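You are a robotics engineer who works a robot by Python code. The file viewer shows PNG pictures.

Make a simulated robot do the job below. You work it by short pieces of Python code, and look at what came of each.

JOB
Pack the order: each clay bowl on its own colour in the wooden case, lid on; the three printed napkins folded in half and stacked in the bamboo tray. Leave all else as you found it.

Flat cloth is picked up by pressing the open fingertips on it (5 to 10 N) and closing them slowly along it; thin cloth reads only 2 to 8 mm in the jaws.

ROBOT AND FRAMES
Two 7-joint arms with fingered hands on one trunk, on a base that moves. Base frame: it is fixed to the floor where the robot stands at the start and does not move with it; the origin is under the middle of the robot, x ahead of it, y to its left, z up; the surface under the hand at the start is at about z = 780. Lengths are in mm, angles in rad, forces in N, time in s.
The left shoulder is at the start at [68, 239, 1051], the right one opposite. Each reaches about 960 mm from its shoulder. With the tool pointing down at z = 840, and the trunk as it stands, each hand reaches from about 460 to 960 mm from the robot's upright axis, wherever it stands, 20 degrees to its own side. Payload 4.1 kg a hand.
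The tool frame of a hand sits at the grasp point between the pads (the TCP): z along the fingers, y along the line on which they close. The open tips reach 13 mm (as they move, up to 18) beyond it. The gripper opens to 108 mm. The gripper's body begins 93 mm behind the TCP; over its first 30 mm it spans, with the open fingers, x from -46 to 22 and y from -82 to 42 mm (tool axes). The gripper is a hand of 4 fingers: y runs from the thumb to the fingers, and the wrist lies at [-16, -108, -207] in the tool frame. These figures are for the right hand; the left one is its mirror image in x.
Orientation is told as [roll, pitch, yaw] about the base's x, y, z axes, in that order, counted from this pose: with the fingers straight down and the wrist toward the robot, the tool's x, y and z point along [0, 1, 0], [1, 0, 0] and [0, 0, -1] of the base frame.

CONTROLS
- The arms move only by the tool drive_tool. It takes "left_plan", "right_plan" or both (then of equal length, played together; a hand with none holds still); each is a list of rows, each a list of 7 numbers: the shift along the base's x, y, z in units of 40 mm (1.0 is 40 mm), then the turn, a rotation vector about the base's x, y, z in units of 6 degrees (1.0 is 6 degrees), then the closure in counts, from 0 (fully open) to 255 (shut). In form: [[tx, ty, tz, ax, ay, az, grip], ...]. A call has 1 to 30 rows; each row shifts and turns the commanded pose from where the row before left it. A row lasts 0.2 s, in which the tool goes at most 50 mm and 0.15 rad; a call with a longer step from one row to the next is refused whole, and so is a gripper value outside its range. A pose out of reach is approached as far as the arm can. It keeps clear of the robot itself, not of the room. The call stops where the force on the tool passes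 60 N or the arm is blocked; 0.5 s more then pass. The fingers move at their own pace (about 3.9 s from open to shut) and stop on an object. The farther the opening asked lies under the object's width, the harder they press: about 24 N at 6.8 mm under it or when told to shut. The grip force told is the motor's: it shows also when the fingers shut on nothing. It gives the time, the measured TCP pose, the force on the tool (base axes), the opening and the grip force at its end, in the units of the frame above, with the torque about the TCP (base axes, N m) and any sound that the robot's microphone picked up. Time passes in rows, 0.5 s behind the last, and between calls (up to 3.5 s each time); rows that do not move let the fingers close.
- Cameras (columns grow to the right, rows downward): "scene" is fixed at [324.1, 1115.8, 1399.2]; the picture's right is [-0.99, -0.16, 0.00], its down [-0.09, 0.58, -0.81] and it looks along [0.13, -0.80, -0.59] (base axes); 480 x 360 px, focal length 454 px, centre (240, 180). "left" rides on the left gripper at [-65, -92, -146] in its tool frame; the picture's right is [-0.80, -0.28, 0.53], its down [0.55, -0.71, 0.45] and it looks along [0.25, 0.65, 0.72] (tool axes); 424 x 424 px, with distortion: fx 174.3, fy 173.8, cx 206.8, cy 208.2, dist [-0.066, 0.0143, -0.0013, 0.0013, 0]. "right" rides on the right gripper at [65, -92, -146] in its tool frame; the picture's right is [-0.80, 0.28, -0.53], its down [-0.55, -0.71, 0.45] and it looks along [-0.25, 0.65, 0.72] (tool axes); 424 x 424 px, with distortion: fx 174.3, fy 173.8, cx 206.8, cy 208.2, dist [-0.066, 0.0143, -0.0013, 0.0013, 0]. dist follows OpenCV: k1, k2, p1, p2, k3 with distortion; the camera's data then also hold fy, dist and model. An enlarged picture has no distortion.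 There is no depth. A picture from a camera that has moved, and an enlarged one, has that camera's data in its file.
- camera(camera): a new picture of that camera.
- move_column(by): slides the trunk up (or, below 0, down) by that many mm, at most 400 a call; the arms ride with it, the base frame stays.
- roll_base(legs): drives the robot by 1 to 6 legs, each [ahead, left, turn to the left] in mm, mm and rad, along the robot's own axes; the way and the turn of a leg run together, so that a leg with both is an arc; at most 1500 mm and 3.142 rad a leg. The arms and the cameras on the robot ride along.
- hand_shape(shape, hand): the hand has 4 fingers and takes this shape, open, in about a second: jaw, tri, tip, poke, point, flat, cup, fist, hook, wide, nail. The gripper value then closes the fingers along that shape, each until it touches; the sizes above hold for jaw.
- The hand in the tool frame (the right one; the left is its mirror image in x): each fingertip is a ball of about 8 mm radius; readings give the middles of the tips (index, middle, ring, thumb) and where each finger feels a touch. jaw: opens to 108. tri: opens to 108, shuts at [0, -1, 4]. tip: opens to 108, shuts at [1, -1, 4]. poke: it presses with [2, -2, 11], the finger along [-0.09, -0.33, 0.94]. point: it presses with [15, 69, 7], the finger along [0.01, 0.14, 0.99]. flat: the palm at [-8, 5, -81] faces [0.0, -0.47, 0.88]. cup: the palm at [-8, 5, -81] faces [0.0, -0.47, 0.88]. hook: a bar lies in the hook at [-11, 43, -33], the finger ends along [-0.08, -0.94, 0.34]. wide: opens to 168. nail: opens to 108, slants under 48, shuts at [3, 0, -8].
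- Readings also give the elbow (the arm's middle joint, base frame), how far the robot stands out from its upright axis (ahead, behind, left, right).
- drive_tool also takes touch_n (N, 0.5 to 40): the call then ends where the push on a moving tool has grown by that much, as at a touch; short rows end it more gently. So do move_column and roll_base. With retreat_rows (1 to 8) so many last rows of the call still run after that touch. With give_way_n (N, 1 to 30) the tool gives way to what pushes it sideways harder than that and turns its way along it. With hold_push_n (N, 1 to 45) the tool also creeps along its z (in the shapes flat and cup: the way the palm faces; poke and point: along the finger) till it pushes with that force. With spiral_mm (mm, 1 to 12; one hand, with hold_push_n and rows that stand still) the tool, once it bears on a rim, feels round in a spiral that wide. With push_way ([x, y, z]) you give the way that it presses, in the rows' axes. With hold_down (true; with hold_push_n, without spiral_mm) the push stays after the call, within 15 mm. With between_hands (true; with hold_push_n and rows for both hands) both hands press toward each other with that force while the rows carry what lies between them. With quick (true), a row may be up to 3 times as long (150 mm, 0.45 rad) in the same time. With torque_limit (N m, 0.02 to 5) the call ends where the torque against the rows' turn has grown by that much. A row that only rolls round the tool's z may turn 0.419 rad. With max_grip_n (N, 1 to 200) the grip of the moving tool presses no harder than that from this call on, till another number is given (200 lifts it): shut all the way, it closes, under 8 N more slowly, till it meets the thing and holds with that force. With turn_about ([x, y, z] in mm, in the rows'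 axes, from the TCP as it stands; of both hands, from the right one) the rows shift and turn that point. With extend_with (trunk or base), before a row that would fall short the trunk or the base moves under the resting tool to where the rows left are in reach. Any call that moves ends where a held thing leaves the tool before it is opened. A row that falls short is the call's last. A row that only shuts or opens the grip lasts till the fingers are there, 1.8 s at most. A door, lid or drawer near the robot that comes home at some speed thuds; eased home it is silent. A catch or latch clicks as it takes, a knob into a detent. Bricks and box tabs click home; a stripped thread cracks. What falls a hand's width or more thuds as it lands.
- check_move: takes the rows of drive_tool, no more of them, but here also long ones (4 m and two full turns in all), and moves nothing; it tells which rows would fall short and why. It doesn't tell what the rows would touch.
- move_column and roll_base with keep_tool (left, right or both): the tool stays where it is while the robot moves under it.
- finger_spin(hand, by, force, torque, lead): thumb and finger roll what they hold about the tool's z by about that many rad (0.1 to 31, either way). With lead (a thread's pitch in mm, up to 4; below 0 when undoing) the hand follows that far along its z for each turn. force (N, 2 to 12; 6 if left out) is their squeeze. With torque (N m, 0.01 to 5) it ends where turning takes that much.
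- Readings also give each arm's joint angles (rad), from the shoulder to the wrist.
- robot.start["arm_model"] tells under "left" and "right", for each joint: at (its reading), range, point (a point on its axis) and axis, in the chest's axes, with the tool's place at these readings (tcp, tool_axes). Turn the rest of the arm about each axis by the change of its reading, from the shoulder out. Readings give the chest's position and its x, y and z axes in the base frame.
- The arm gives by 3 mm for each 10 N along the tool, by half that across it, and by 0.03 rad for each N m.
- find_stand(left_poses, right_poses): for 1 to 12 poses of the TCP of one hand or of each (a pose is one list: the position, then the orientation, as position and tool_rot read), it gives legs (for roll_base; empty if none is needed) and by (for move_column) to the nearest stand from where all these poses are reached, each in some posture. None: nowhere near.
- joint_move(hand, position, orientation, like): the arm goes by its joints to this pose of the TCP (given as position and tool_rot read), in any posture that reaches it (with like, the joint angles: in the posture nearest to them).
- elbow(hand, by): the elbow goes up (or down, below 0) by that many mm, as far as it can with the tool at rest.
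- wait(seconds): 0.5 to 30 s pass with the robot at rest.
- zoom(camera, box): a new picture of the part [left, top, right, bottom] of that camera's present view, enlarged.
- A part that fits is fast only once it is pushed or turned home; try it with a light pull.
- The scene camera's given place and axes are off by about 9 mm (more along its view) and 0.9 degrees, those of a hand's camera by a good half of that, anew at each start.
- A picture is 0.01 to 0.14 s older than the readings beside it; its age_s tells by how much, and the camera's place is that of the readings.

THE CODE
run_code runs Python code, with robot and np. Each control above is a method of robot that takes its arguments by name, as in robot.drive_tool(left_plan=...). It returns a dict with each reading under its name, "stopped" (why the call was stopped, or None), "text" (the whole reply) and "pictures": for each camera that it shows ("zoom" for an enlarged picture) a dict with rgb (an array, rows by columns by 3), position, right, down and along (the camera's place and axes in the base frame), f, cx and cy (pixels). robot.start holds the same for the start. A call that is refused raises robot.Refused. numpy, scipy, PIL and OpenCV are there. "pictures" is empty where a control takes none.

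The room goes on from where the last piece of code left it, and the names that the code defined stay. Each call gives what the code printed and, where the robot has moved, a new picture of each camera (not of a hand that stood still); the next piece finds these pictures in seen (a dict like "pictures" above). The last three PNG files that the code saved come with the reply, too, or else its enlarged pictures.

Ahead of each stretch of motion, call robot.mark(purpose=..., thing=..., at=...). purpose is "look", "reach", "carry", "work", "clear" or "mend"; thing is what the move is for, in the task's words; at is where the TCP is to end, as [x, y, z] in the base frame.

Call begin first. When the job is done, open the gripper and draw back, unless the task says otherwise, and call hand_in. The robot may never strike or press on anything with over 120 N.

Request:
begin()

```text
The code runs in /workdir/runs/start0.
t: 0.0
left_position: [451.3, 500.8, 949.9]
left_tool_rot: [0.0, 0.005, -0.002]
left_ft_force: [0.0, 0.0, 0.0]
left_torque: [0.0, 0.0, 0.0]
left_width: 107.6
left_finger_force: 0.0
left_shape: jaw
left_fingertips: [[-8.6, 61.4, 4.3], [9.7, 61.8, 3.7], [27.9, 62.0, -0.1], [6.6, -61.7, 1.8]]
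left_joint angles: [-0.098, 1.3, 0.595, 2.337, 1.332, -1.585, 0.571]
left_elbow: [75.0, 613.0, 964.0]
right_position: [557.6, 34.1, 944.0]
right_tool_rot: [-0.002, 0.002, 0.0]
right_ft_force: [0.0, 0.0, 0.0]
right_torque: [0.0, 0.0, 0.0]
right_width: 107.9
right_finger_force: 0.1
right_shape: jaw
right_fingertips: [[9.2, 61.1, 2.9], [-9.8, 62.0, 3.9], [-28.1, 62.1, -0.1], [-6.9, -60.3, 2.6]]
right_joint angles: [1.702, 0.658, -1.201, 1.824, -1.97, 1.602, -1.639]
right_elbow: [456.0, -316.0, 1162.0]
trunk travel left (down, up): [-557.0, 383.0]
robot x, y, heading: [-0.5, -6.1, 0.0]
stands out: [640.0, 290.0, 690.0, 370.0]
chest position: [3.4, 2.0, 1050.4]
chest axes: [[1.0, 0.0, -0.0032], [0.0, 1.0, -0.0019], [0.0032, 0.0019, 1.0]]
at 0 s; pictures: scene, right, left
```

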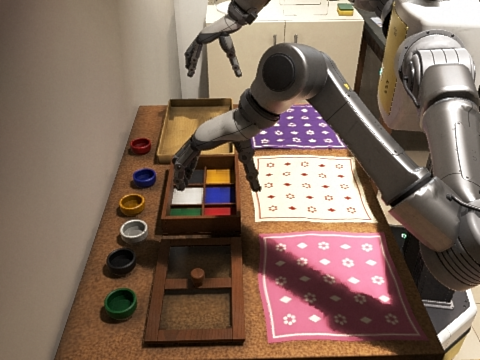

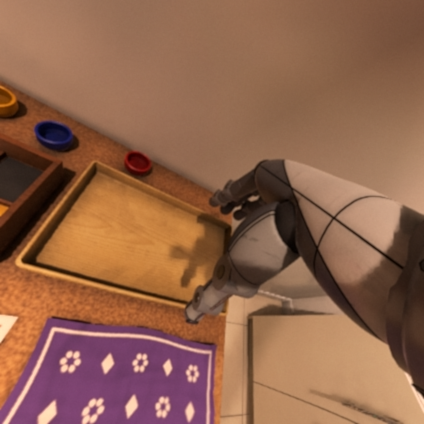

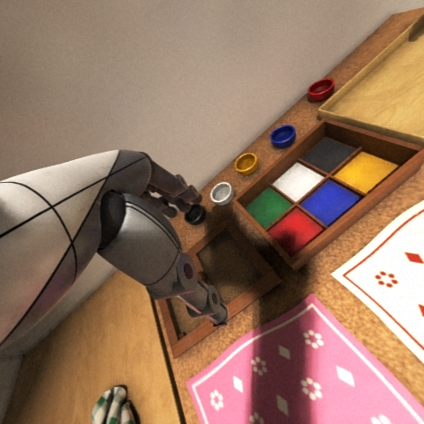

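```python
import numpy as np, cv2
from PIL import Image
print(robot.start.keys())
for k,v in robot.start['pictures'].items():
    print(k,{a:(b if a!='rgb' else b.shape) for a,b in v.items()})
print(robot.start['arm_model'])
z1=robot.zoom(camera='scene',box=[90,120,260,350])
print(z1['text']); print({a:(b if a!='rgb' else b.shape) for a,b in z1['pictures']['zoom'].items()})
z2=robot.zoom(camera='scene',box=[230,90,440,350])
z3=robot.zoom(camera='scene',box=[120,85,280,205])
```

```text
dict_keys(['stopped', 'text', 't', 'left_position', 'left_tool_rot', 'left_ft_force', 'left_torque', 'left_width', 'left_finger_force', 'left_shape', 'left_fingertips', 'left_joint angles', 'left_elbow', 'right_position', 'right_tool_rot', 'right_ft_force', 'right_torque', 'right_width', 'right_finger_force', 'right_shape', 'right_fingertips', 'right_joint angles', 'right_elbow', 'trunk travel left (down, up)', 'robot x, y, heading', 'stands out', 'chest position', 'chest axes', 'pictures', 'arm_model'])
scene {'position': array([ 324.1, 1115.8, 1399.2]), 'right': array([-0.9878, -0.1558,  0.    ]), 'down': array([-0.0917,  0.5811, -0.8086]), 'along': array([ 0.126 , -0.7988, -0.5883]), 'f': 453.8, 'cx': 240.0, 'cy': 180.0, 'age_s': 0.063, 'rgb': (360, 480, 3)}
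right {'position': array([ 466. ,   99.8, 1089.8]), 'right': array([ 0.2842, -0.7968,  0.5332]), 'down': array([-0.7063, -0.5501, -0.4455]), 'along': array([ 0.6484, -0.25  , -0.7192]), 'f': 174.3, 'cx': 206.8, 'cy': 208.2, 'fy': 173.8, 'dist': array([-0.066 ,  0.0143, -0.0013,  0.0013,  0.    ]), 'model': 'radial', 'age_s': 0.053, 'rgb': (424, 424, 3)}
left {'position': array([ 360. ,  436.1, 1096.4]), 'right': array([-0.2875, -0.7971, -0.531 ]), 'down': array([-0.7071,  0.5506, -0.4437]), 'along': array([ 0.646 ,  0.2479, -0.722 ]), 'f': 174.3, 'cx': 206.8, 'cy': 208.2, 'fy': 173.8, 'dist': array([-0.066 ,  0.0143, -0.0013,  0.0013,  0.    ]), 'model': 'radial', 'age_s': 0.024, 'rgb': (424, 424, 3)}
{'left': {'at': [-0.09791, 1.30097, 0.59551, 2.33665, 1.33204, -1.58441, 0.56985], 'range': [[-1.15192, 2.96706], [-0.40143, 2.56563], [-2.56563, 2.56563], [0.03491, 2.51327], [-2.86234, 2.86234], [-2.00713, 2.00713], [-3.00197, 3.00197]], 'point': [[66.6, 163.6, 0.8], [64.5, 237.2, 1.1], [58.5, 347.9, -29.1], [72.0, 611.6, -84.7], [159.7, 579.9, -26.0], [336.5, 512.7, 111.4], [369.7, 512.8, 67.5]], 'axis': [[0.001, -0.9548, -0.2974], [0.9955, 0.0291, -0.0902], [0.0519, -0.9636, 0.2624], [0.4928, -0.2038, -0.846], [-0.662, 0.5431, -0.5165], [-0.4322, -0.8396, -0.329], [-0.6033, -0.002, 0.7975]], 'slides': [False, False, False, False, False, False, False], 'tcp': [445.1, 497.1, -95.4], 'tool_axes': [[0.0022, 1.0, 0.0042], [1.0, -0.0022, 0.0018], [0.0018, 0.0042, -1.0]]}, 'right': {'at': [1.70152, 0.65747, -1.19991, 1.82439, -1.97117, 1.60291, -1.63799], 'range': [[-1.15192, 2.96706], [-0.40143, 2.56563], [-2.56563, 2.56563], [0.03491, 2.51327], [-2.86234, 2.86234], [-2.00713, 2.00713], [-3.00197, 3.00197]], 'point': [[66.6, -167.7, 0.2], [88.1, -234.1, 23.6], [194.7, -268.4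, 49.2], [452.1, -318.4, 112.9], [486.2, -214.6, 127.9], [442.1, 13.7, 103.9], [475.5, 13.8, 60.2]], 'axis': [[-0.001, -0.9559, 0.2937], [0.1334, -0.2912, -0.9473], [0.9281, -0.2986, 0.2225], [-0.2503, -0.058, 0.9664], [0.034, 0.9971, 0.0687], [-0.7935, 0.0687, -0.6047], [0.6063, 0.0019, -0.7953]], 'slides': [False, False, False, False, False, False, False], 'tcp': [551.5, 30.4, -102.4], 'tool_axes': [[0.0001, 1.0, 0.0025], [1.0, -0.0001, 0.0056], [0.0056, 0.0025, -1.0]]}}
1.57 times; it has an f, cx and cy of its own
{'position': array([ 324.1, 1115.8, 1399.2]), 'right': array([-0.9878, -0.1558,  0.    ]), 'down': array([-0.0917,  0.5811, -0.8086]), 'along': array([ 0.126 , -0.7988, -0.5883]), 'f': 710.3, 'cx': 341.7, 'cy': 93.9, 'age_s': 0.063, 'rgb': (360, 480, 3)}
at 0 s; pictures: 002_zoom.png, 003_zoom.png, 004_zoom.png
```

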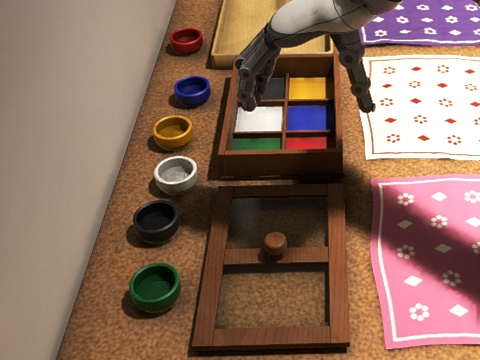

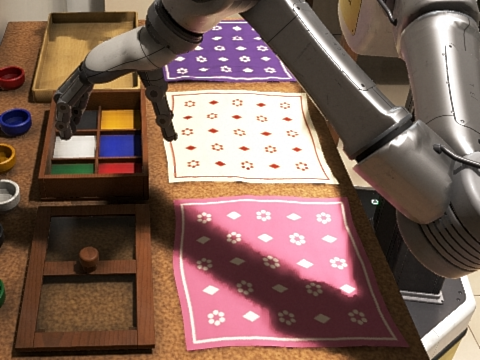

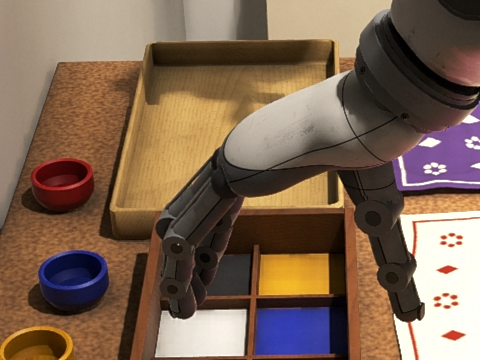

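```python
def ray(c,u,v):
    if 'dist' in c and c.get('dist') is not None:
        K=np.array([[c['f'],0,c['cx']],[0,c.get('fy',c['f']),c['cy']],[0,0,1]])
        p=cv2.undistortPointsIter(np.array([[[u,v]]],float),K,np.array(c['dist']),None,None,(3,100,1e-10))[0,0]
    else:
        p=[(u-c['cx'])/c['f'],(v-c['cy'])/c['f']]
    d=c['right']*p[0]+c['down']*p[1]+c['along']
    return d/np.linalg.norm(d)
def unp(c,u,v,z=780):
    d=ray(c,u,v); t=(z-c['position'][2])/d[2]
    return c['position']+t*d
def proj(c,P):
    P=np.atleast_2d(np.array(P,float))-c['position']
    X=np.stack([P@c['right'],P@c['down'],P@c['along']],1)
    if 'dist' in c and c.get('dist') is not None:
        K=np.array([[c['f'],0,c['cx']],[0,c.get('fy',c['f']),c['cy']],[0,0,1]])
        return cv2.projectPoints(X.reshape(-1,1,3),np.zeros(3),np.zeros(3),K,np.array(c['dist']))[0].reshape(-1,2)
    return np.stack([X[:,0]/X[:,2]*c['f']+c['cx'],X[:,1]/X[:,2]*c['f']+c['cy']],1)
def tri(obs):
    A=np.zeros((3,3));b=np.zeros(3)
    for c,u,v in obs:
        d=ray(c,u,v);M=np.eye(3)-np.outer(d,d);A+=M;b+=M@c['position']
    P=np.linalg.solve(A,b)
    res=[np.linalg.norm(np.cross(P-c['position'],ray(c,u,v))) for c,u,v in obs]
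    return P,res
def ortho(c,xr,yr,z,s=2,name=None,grid=50):
    # picture: up = +x, left = +y
    xs=np.arange(xr[1],xr[0],-1/s); ys=np.arange(yr[1],yr[0],-1/s)
    X,Y=np.meshgrid(xs,ys,indexing='ij')
    P=np.stack([X.ravel(),Y.ravel(),np.full(X.size,z)],1)
    Q=P-c['position']; zz=Q@c['along']
    x=(Q@c['right'])/zz; y=(Q@c['down'])/zz
    if c.get('dist') is not None:
        k1,k2,p1,p2,k3=c['dist']; r2=x*x+y*y
        f=1+k1*r2+k2*r2*r2
        x,y=x*f+2*p1*x*y+p2*(r2+2*x*x), y*f+p1*(r2+2*y*y)+2*p2*x*y
    u=x*c['f']+c['cx']; v=y*c.get('fy',c['f'])+c['cy']
    u[zz<=0]=-1
    im=cv2.remap(np.ascontiguousarray(c['rgb']),(u-0.5).reshape(X.shape).astype(np.float32),(v-0.5).reshape(X.shape).astype(np.float32),cv2.INTER_CUBIC)
    if grid:
        ov=im.copy()
        for gx in range(int(np.ceil(xr[0]/grid)*grid),int(xr[1])+1,grid):
            r=int((xr[1]-gx)*s); cv2.line(ov,(0,r),(im.shape[1],r),(0,255,255),1)
        for gy in range(int(np.ceil(yr[0]/grid)*grid),int(yr[1])+1,grid):
            r=int((yr[1]-gy)*s); cv2.line(ov,(r,0),(r,im.shape[0]),(0,255,255),1)
        im=cv2.addWeighted(ov,0.35,im,0.65,0)
        for gx in range(int(np.ceil(xr[0]/grid)*grid),int(xr[1])+1,grid):
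            r=int((xr[1]-gx)*s); cv2.putText(im,str(gx),(2,r-2),0,0.4,(255,255,255),1)
        for gy in range(int(np.ceil(yr[0]/grid)*grid),int(yr[1])+1,grid):
            r=int((yr[1]-gy)*s); cv2.putText(im,str(gy),(r+2,12),0,0.4,(255,255,255),1)
    if name: Image.fromarray(im).save(name)
    return im
S0=robot.start['pictures']
ortho(S0['scene'],(200,900),(-200,850),780,s=1.2,name='o_scene.png')
ortho(S0['left'],(200,900),(-200,850),780,s=1.2,name='o_left.png')
ortho(S0['right'],(200,900),(-200,850),780,s=1.2,name='o_right.png')
```

```text
at 0 s; pictures: o_scene.png, o_left.png, o_right.png
```

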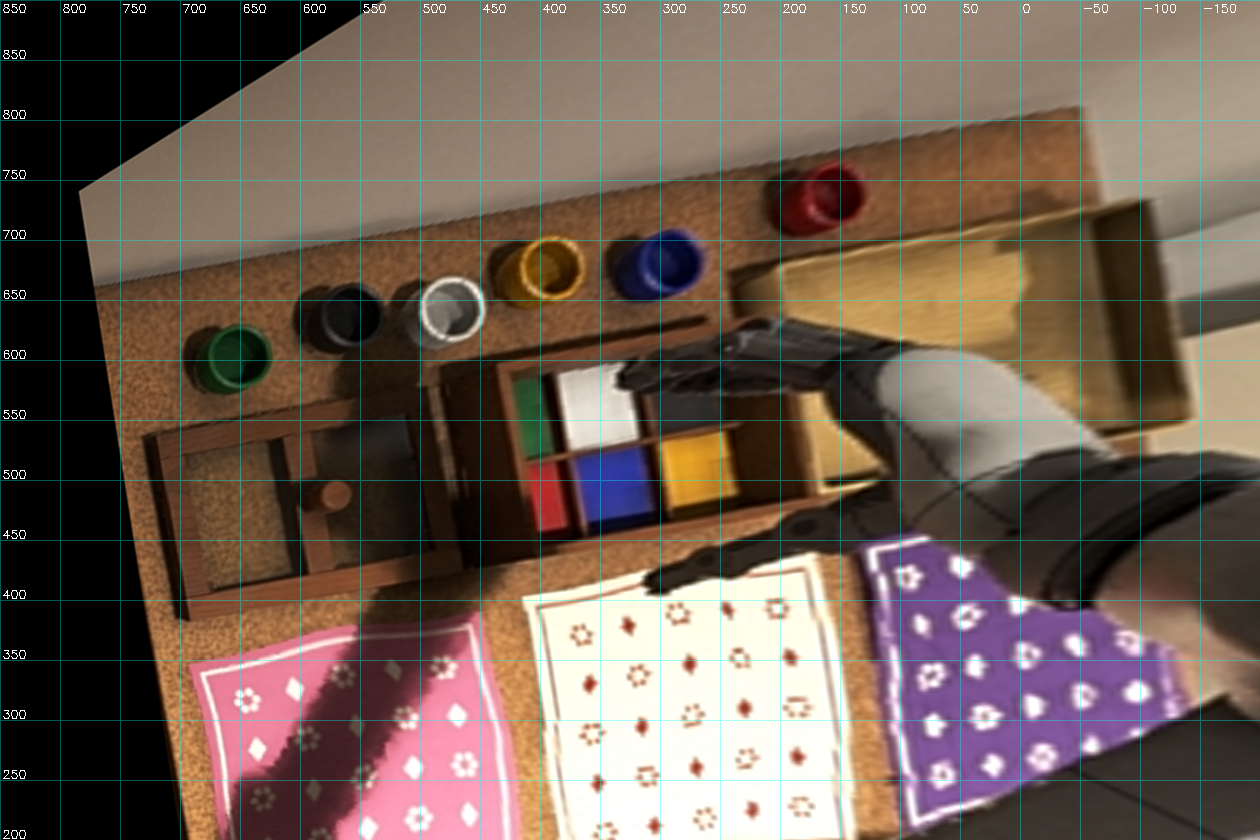

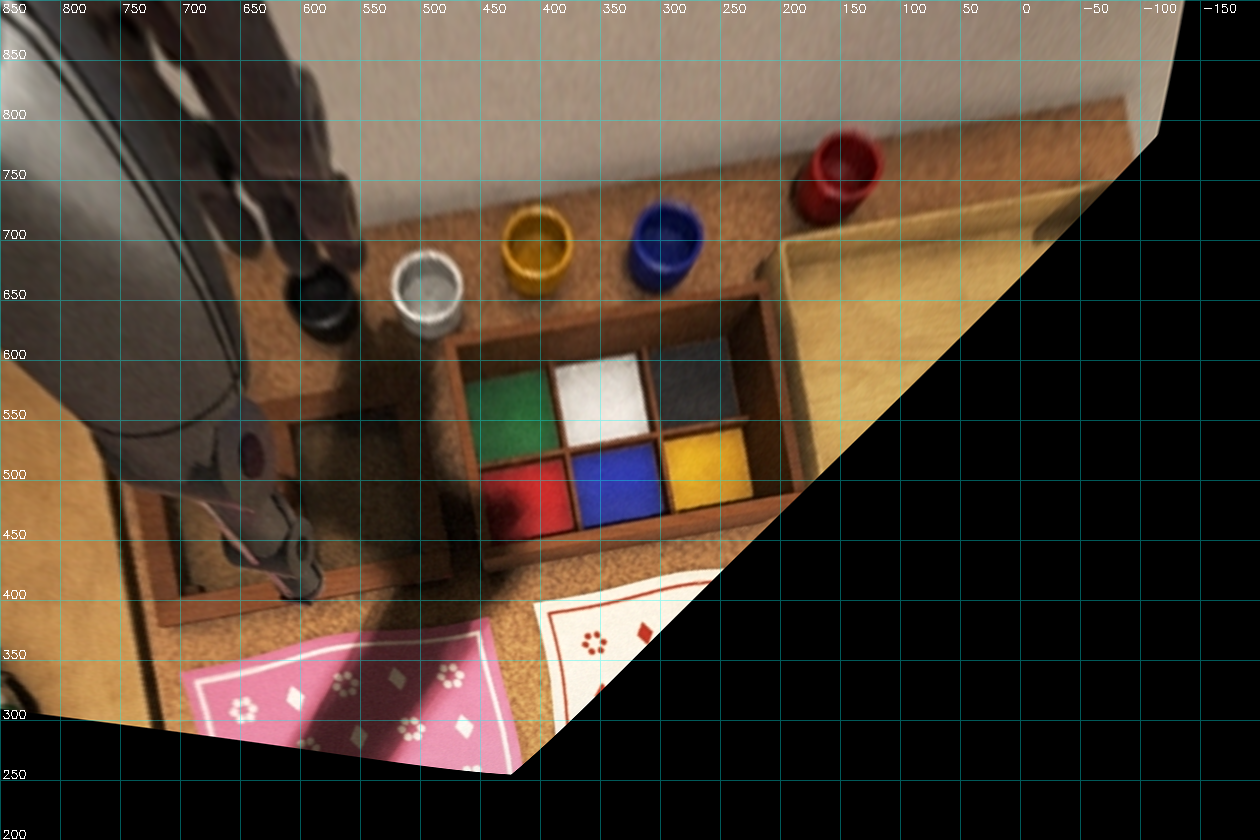

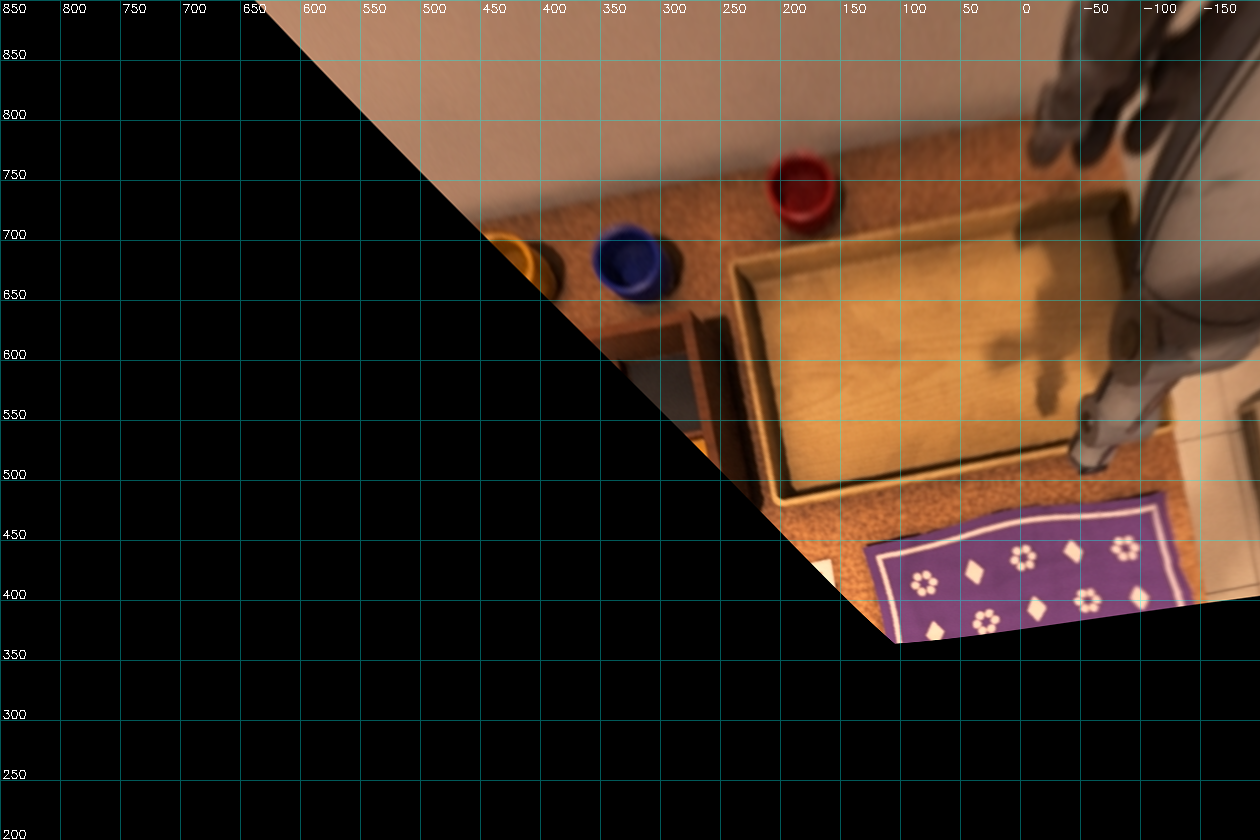

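```python
def Z(cam,box,name=None,scale=1):
    r=robot.zoom(camera=cam,box=box); c=r['pictures']['zoom']
    if name:
        im=Image.fromarray(c['rgb'])
        if scale!=1: im=im.resize((im.width*scale,im.height*scale),Image.BICUBIC)
        im.save(name)
    return c
La=Z('left',[225,110,424,290],'a.png',2)
Lb=Z('left',[175,70,345,240],'b.png',2)
Sa=Z('scene',[145,140,265,240],'c.png',2)
for c in (La,Lb,Sa): print({a:(b if a!='rgb' else b.shape) for a,b in c.items()})
```

```text
{'position': array([ 360. ,  436.1, 1096.4]), 'right': array([-0.2875, -0.7971, -0.531 ]), 'down': array([-0.7071,  0.5506, -0.4437]), 'along': array([ 0.646 ,  0.2479, -0.722 ]), 'f': 342.8, 'cx': -35.9, 'cy': 228.0, 'age_s': 0.024, 'rgb': (424, 424, 3)}
{'position': array([ 360. ,  436.1, 1096.4]), 'right': array([-0.2875, -0.7971, -0.531 ]), 'down': array([-0.7071,  0.5506, -0.4437]), 'along': array([ 0.646 ,  0.2479, -0.722 ]), 'f': 409.5, 'cx': 78.5, 'cy': 345.7, 'age_s': 0.024, 'rgb': (424, 424, 3)}
{'position': array([ 324.1, 1115.8, 1399.2]), 'right': array([-0.9878, -0.1558,  0.    ]), 'down': array([-0.0917,  0.5811, -0.8086]), 'along': array([ 0.126 , -0.7988, -0.5883]), 'f': 1633.8, 'cx': 366.0, 'cy': 144.0, 'age_s': 0.063, 'rgb': (360, 480, 3)}
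at 0 s; pictures: a.png, b.png, c.png
```

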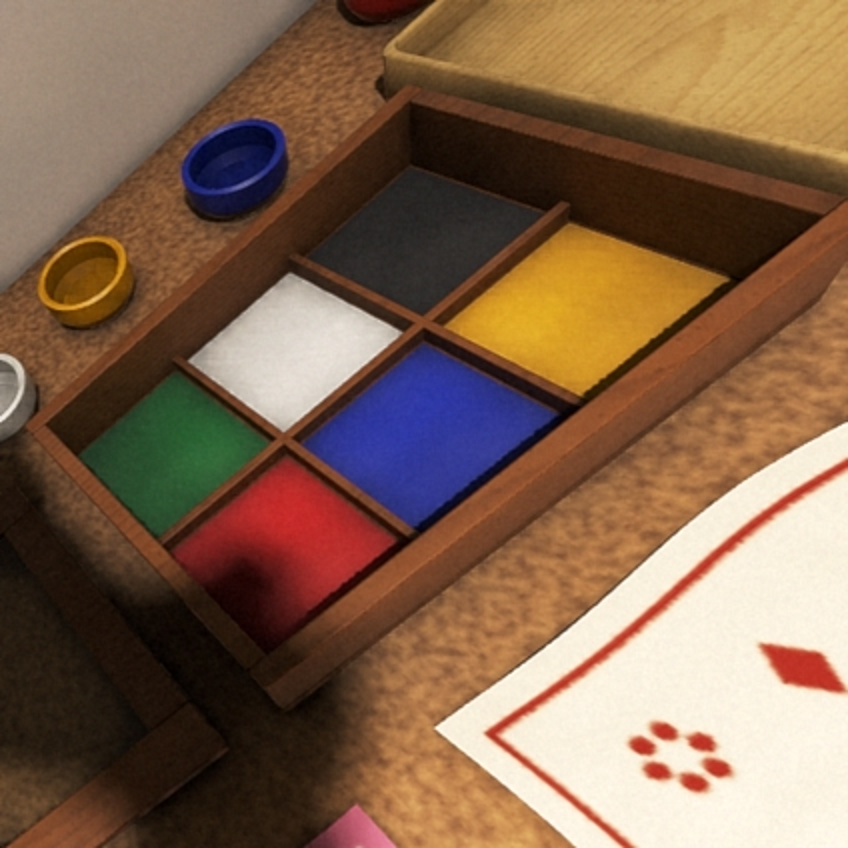

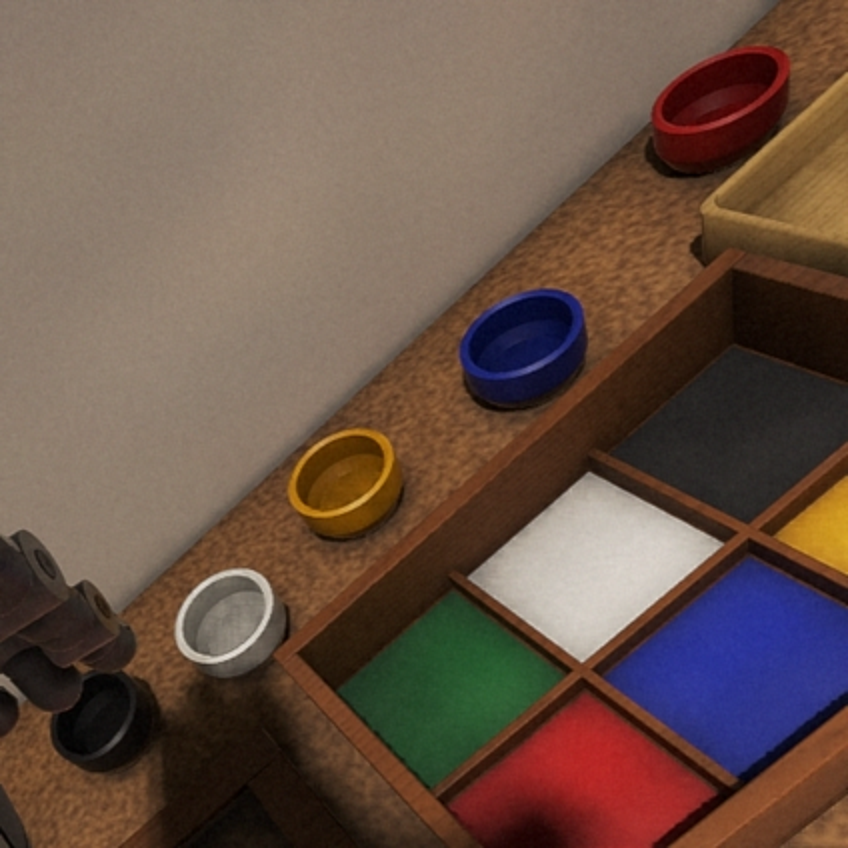

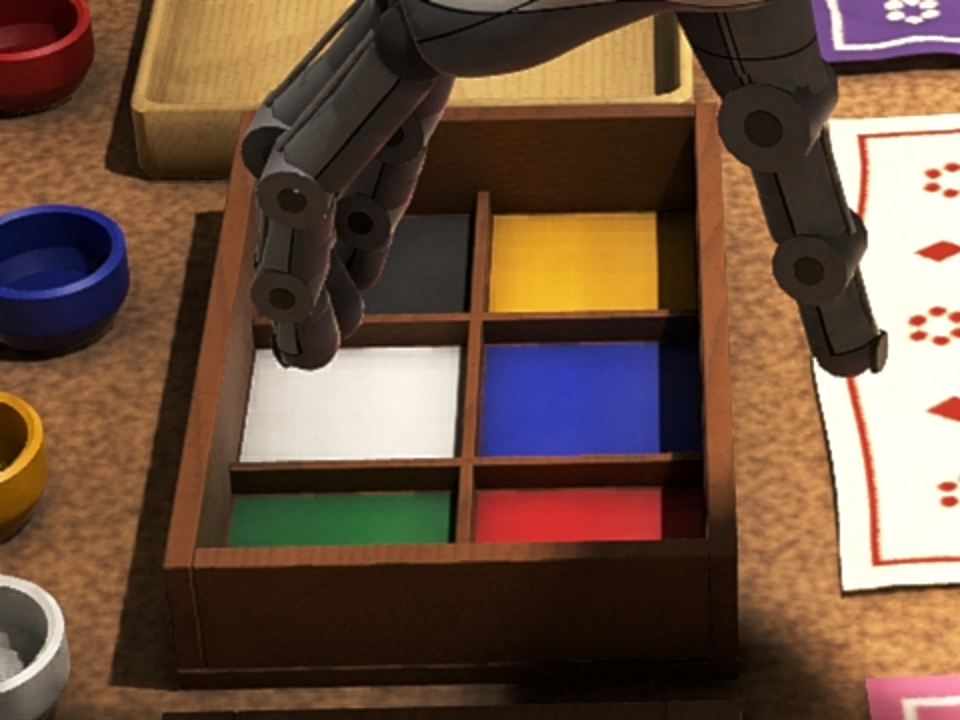

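```python
Lc=Z('left',[150,205,320,375],'a.png',2)
Sb=Z('scene',[130,230,290,350],'b.png',2)
Ra=Z('right',[0,100,230,330],'c.png',2)
```

```text
at 0 s; pictures: a.png, b.png, c.png
```

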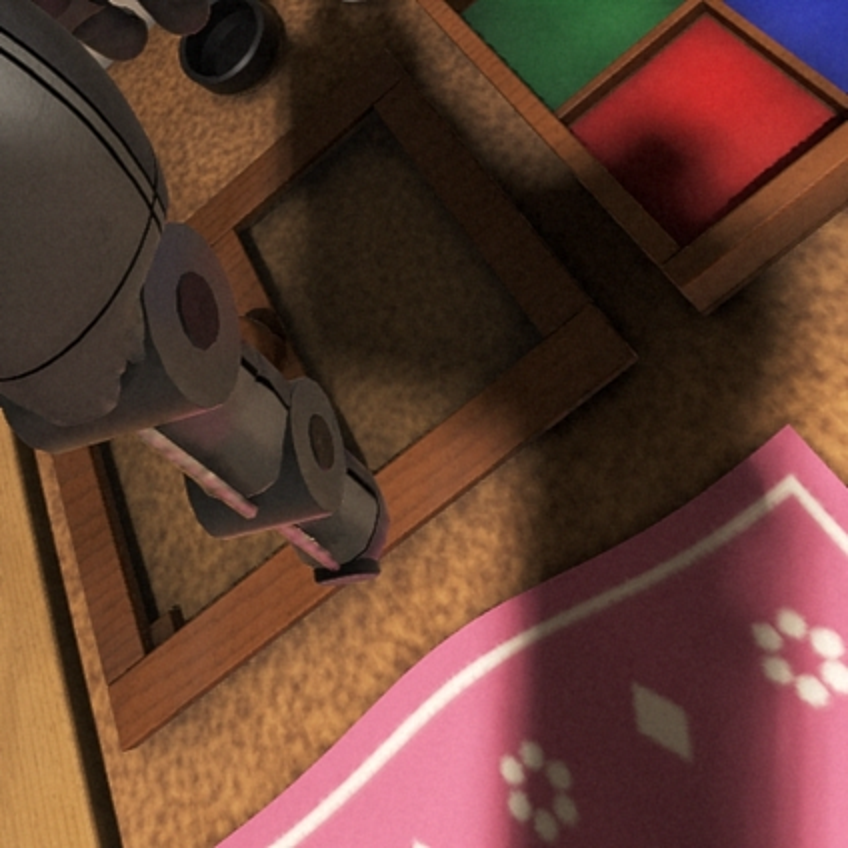

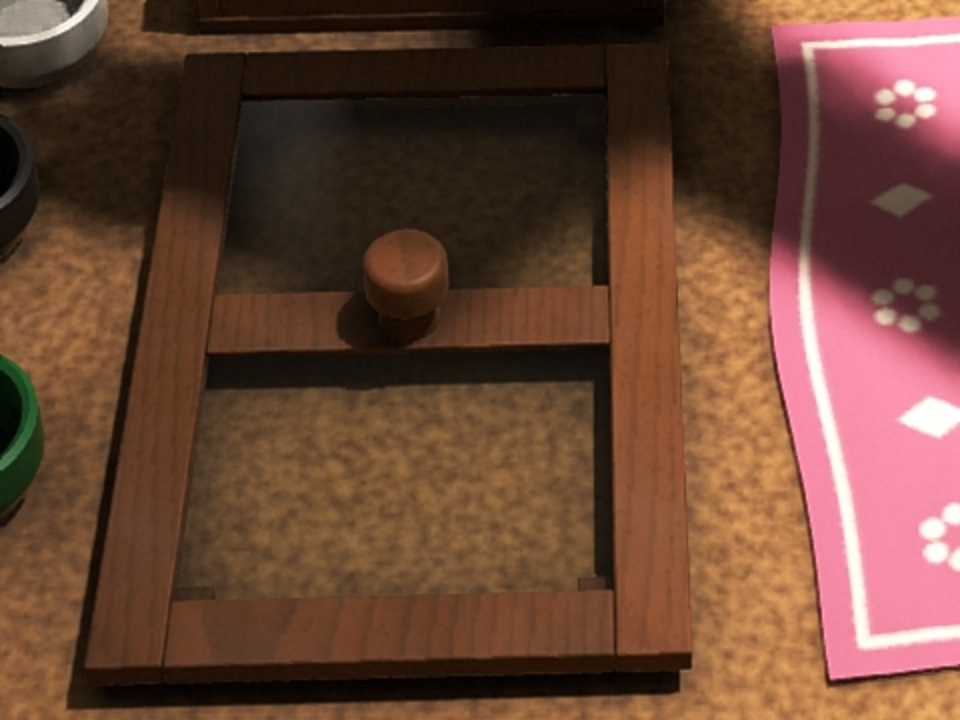

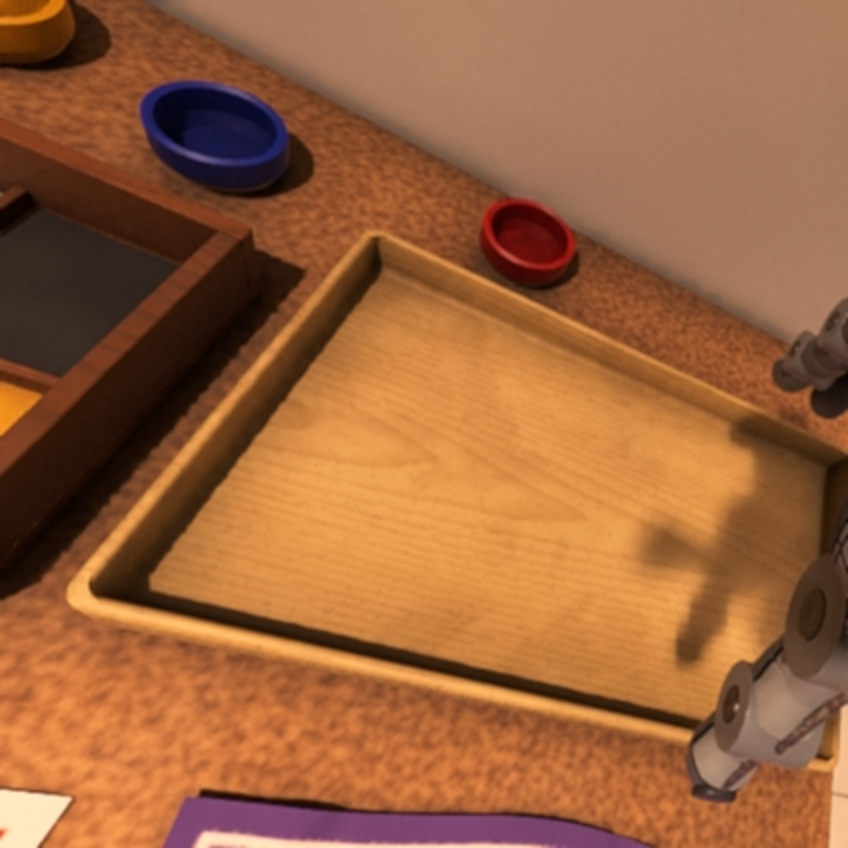

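```python
Sc=Z('scene',[95,130,215,220],'a.png',2)
Sd=Z('scene',[70,215,215,324],'b.png',2)
Se=Z('scene',[235,90,415,225],'c.png',2)
```

```text
at 0 s; pictures: a.png, b.png, c.png
```

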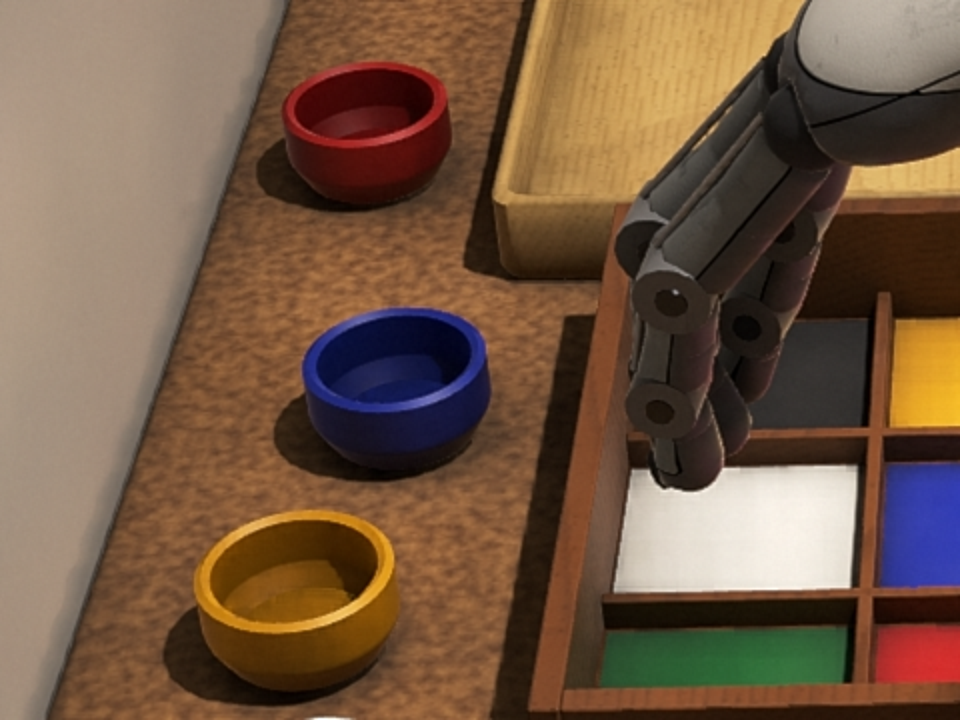

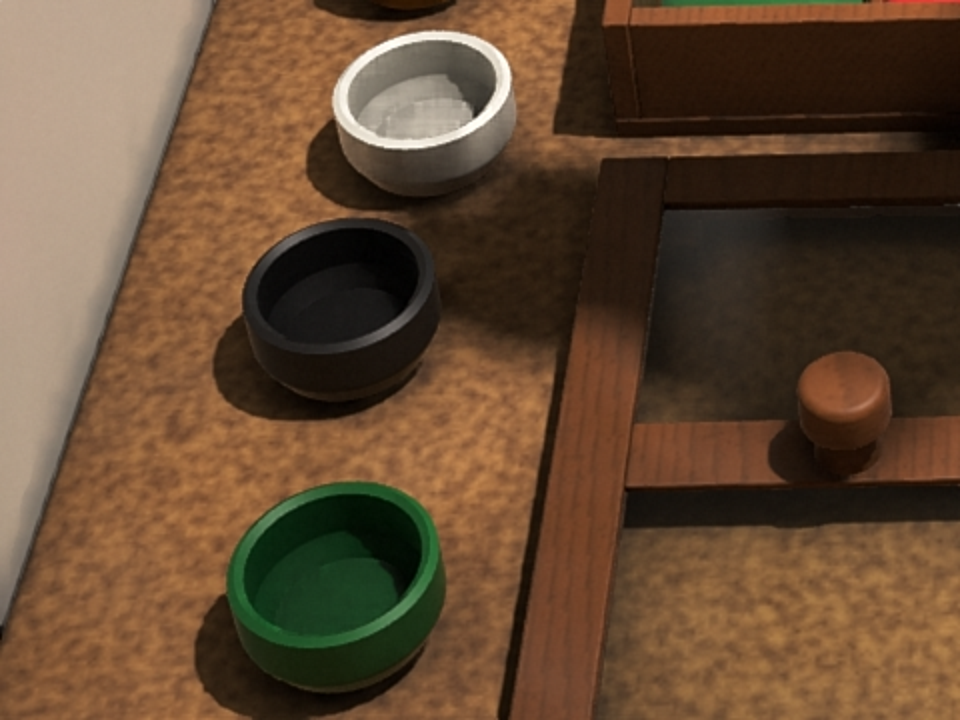

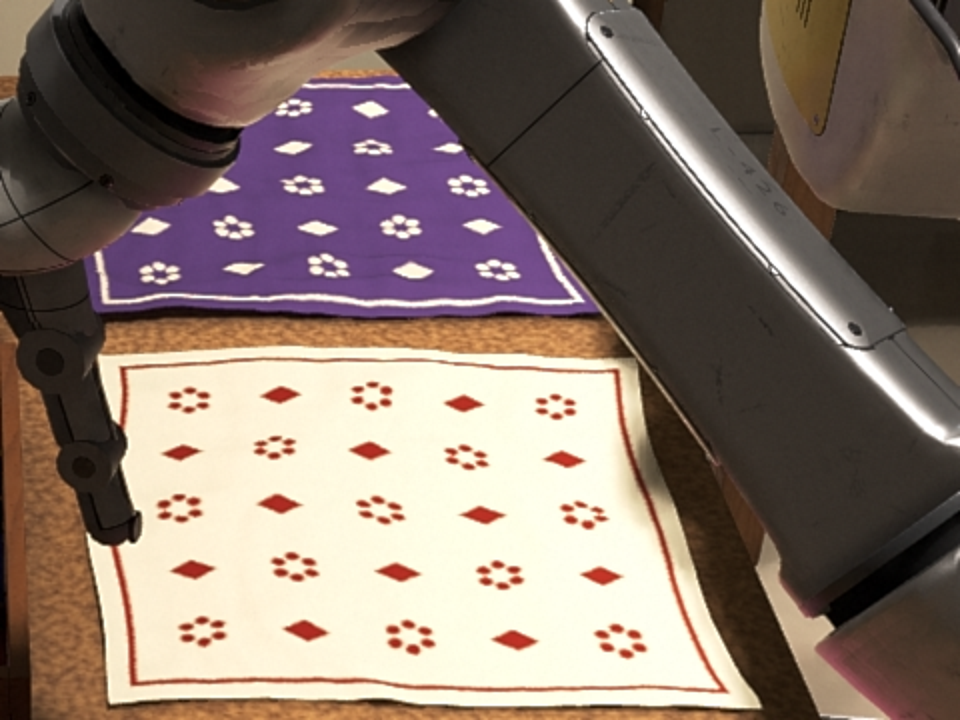

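```python
from scipy.optimize import least_squares
from scipy.spatial.transform import Rotation as Rot
CAM=dict(Sa=('scene',Sa),Sb=('scene',Sb),Sc=('scene',Sc),Sd=('scene',Sd),Se=('scene',Se),La=('left',La),Lb=('left',Lb),Lc=('left',Lc),Ra=('right',Ra))
OBS={
'caseBL':dict(Sa=(164,567),La=(28,428),Lb=(275,655)),
'caseBR':dict(La=(410,86),Lb=(732,249),Ra=(251,229),Sc=(616,205)),
'caseFL':dict(Sa=(737,557),La=(262,683),Lc=(667,269)),
'cross1':dict(Sa=(467,461),La=(283,437),Lb=(582,670)),
'cross2':dict(Sa=(476,315),La=(421,321),Lb=(747,531)),
'caseFLb':dict(Sa=(738,673),La=(284,711),Lc=(706,315)),
'n_wFL':dict(Sa=(841,591),La=(435,729),Se=(108,704)),
'n_pFR':dict(Sa=(866,679),La=(357,805),Lc=(790,425),Sb=(772,25)),
'n_wf1':dict(La=(680,756),Se=(202,631)),
'n_pf1':dict(Lc=(803,658),Sb=(905,104)),
'n_pf2':dict(Lc=(539,790),Sb=(905,305)),
'n_pd1':dict(Lc=(662,722),Sb=(901,200)),
'lidFR':dict(Lc=(636,354),Sb=(667,44)),
'lidFL':dict(Lc=(124,750),Sb=(691,653)),
'red':dict(Sc=(366,104),Lb=(721,91),Ra=(528,233)),
'blue':dict(Sc=(396,360),Lb=(523,332),La=(234,156),Ra=(214,124)),
'yellow':dict(Sc=(296,572),Lb=(341,473),La=(82,275)),
'white':dict(Sd=(424,90),Lb=(224,617)),
'black':dict(Sd=(339,287),Lb=(94,715),Lc=(222,42)),
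'trayBL':dict(Sc=(500,197),Lb=(705,207),Ra=(373,233),La=(388,50)),
}
Rf=Z('right',[40,300,230,424],'a.png',2)
for k,o in OBS.items():
    P,res=tri([(CAM[n][1],u/2,v/2) for n,(u,v) in o.items()])
    print(k,P.round(1),np.round(res,1))
Sf=Z('scene',[240,95,360,185],'b.png',2)
Sg=Z('scene',[245,220,445,360],'c.png',2)
```

```text
caseBL [583.6 475.1 818.8] [3.5 1.1 2.4]
caseBR [620.2 248.  823.2] [5.3 5.3 4.2 8.7]
caseFL [429.2 446.8 816.3] [1.1 1.7 2.7]
cross1 [521.9 379.5 785.3] [2.  1.3 0.7]
cross2 [536.9 302.8 782.4] [2.8 1.6 1.1]
caseFLb [425.9 446.5 772.5] [2.1 0.9 1.4]
n_wFL [402.1 405.3 770.9] [2.  3.8 1.8]
n_pFR [389.5 443.4 773.1] [2.7 2.6 2.8 2.7]
n_wf1 [368.4 352.2 769.1] [3.7 3.7]
n_pf1 [340.8 475.8 775.9] [4.1 4.1]
n_pf2 [333.8 563.  778.9] [3.9 3.9]
n_pd1 [338.5 520.  777.9] [4. 4.]
lidFR [422.  471.9 786.3] [1.4 1.4]
lidFL [379.2 702.9 796.6] [2.1 2.1]
red [725.4 176.2 802.7] [6.8 8.5 2.7]
blue [670.7 308.5 804.2] [8.5 6.  5.6 5.3]
yellow [672.2 405.5 798.8] [6.  3.5 2.5]
white [635.9 490.8 800. ] [3.6 3.6]
black [630.5 574.  802.6] [3.9 2.9 1. ]
trayBL [664.6 225.8 807.2] [8.5 5.4 4.5 5.7]
at 0 s; pictures: a.png, b.png, c.png
```

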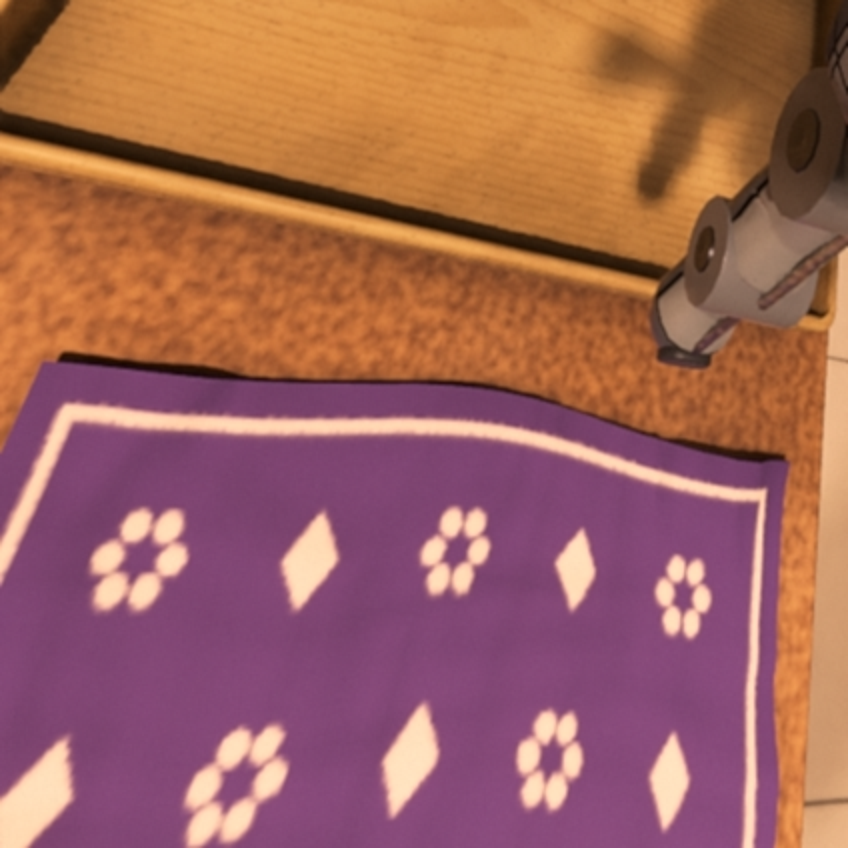

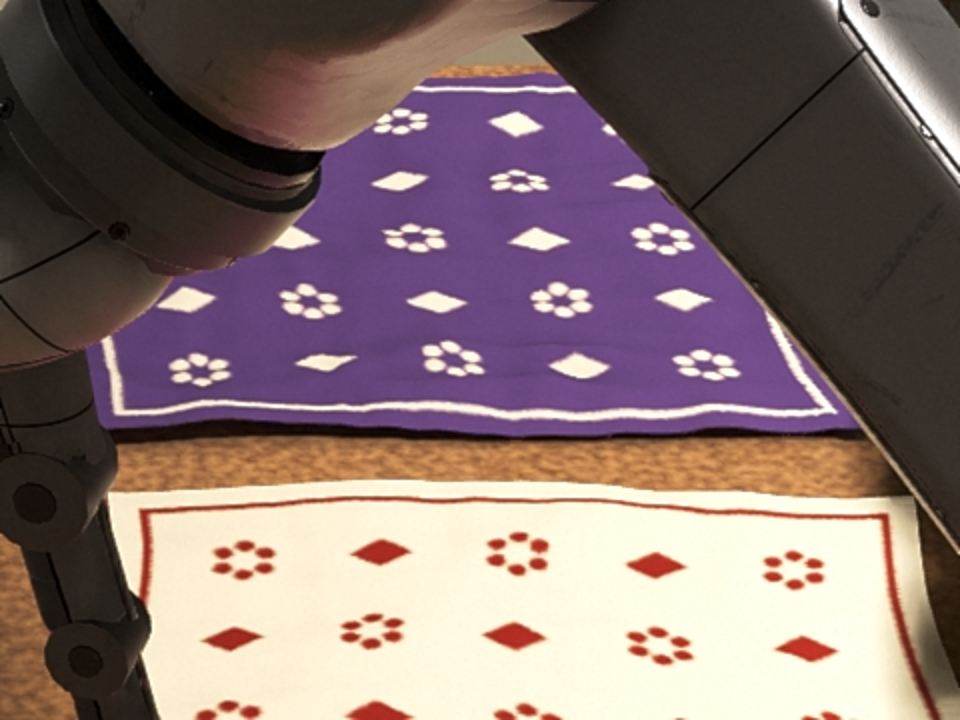

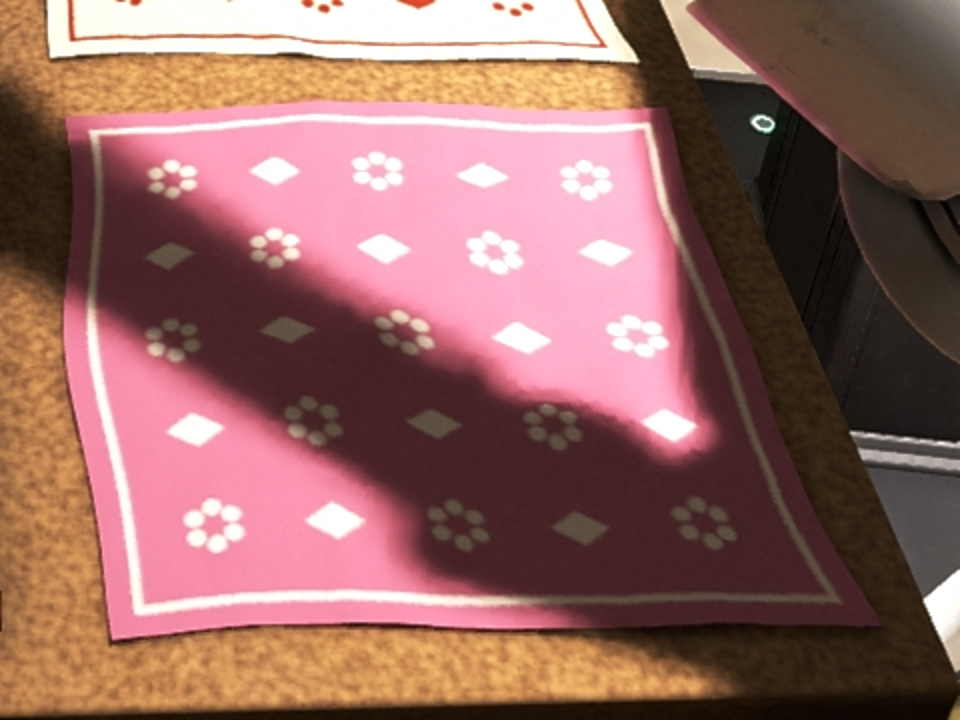

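```python
Sh=Z('scene',[170,10,270,85],'a.png',2)
R0=np.array([[0,1,0],[1,0,0],[0,0,-1]],float).T  # columns = tool axes
def Rtool(rpy): return Rot.from_euler('xyz',rpy).as_matrix()@R0
st=robot.start
def tips(st,h): 
    return np.array(st[h+'_position'])+np.array(st[h+'_fingertips'])@Rtool(st[h+'_tool_rot']).T
def draw(c,pts,name,scale=2,r=None,lines=None):
    im=cv2.resize(np.ascontiguousarray(c['rgb']),None,fx=scale,fy=scale,interpolation=cv2.INTER_CUBIC)
    if pts is not None:
      for P in np.atleast_2d(pts):
        p=proj(c,P)[0]*scale
        rr=3 if r is None else int(r*c['f']*scale/((P-c['position'])@c['along']))
        cv2.circle(im,(int(p[0]),int(p[1])),abs(rr),(0,255,0),1)
    for L in (lines or []):
        p=(proj(c,L)*scale).round().astype(np.int32)
        cv2.polylines(im,[p.reshape(-1,1,2)],False,(0,255,255),1)
    Image.fromarray(im).save(name)
draw(Sh,tips(st,'right'),'a.png',r=8)
draw(Sa,tips(st,'left'),'b.png',r=8)
draw(Lc,tips(st,'left'),'c.png',r=8)
print(tips(st,'right'),tips(st,'left'))
```

```text
[[618.69404102  43.2941816  940.95941173]
 [619.59211522  24.29221961 939.99561563]
 [619.7001882    6.0002562  944.03199953]
 [497.29494821  27.1948138  941.53441028]] [[512.66040985 492.07726182 945.29305503]
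 [513.100004   510.37641923 945.89104754]
 [513.35540096 528.57594483 949.69000004]
 [389.60509469 507.52340318 948.40852121]]
at 0 s; pictures: a.png, b.png, c.png
```

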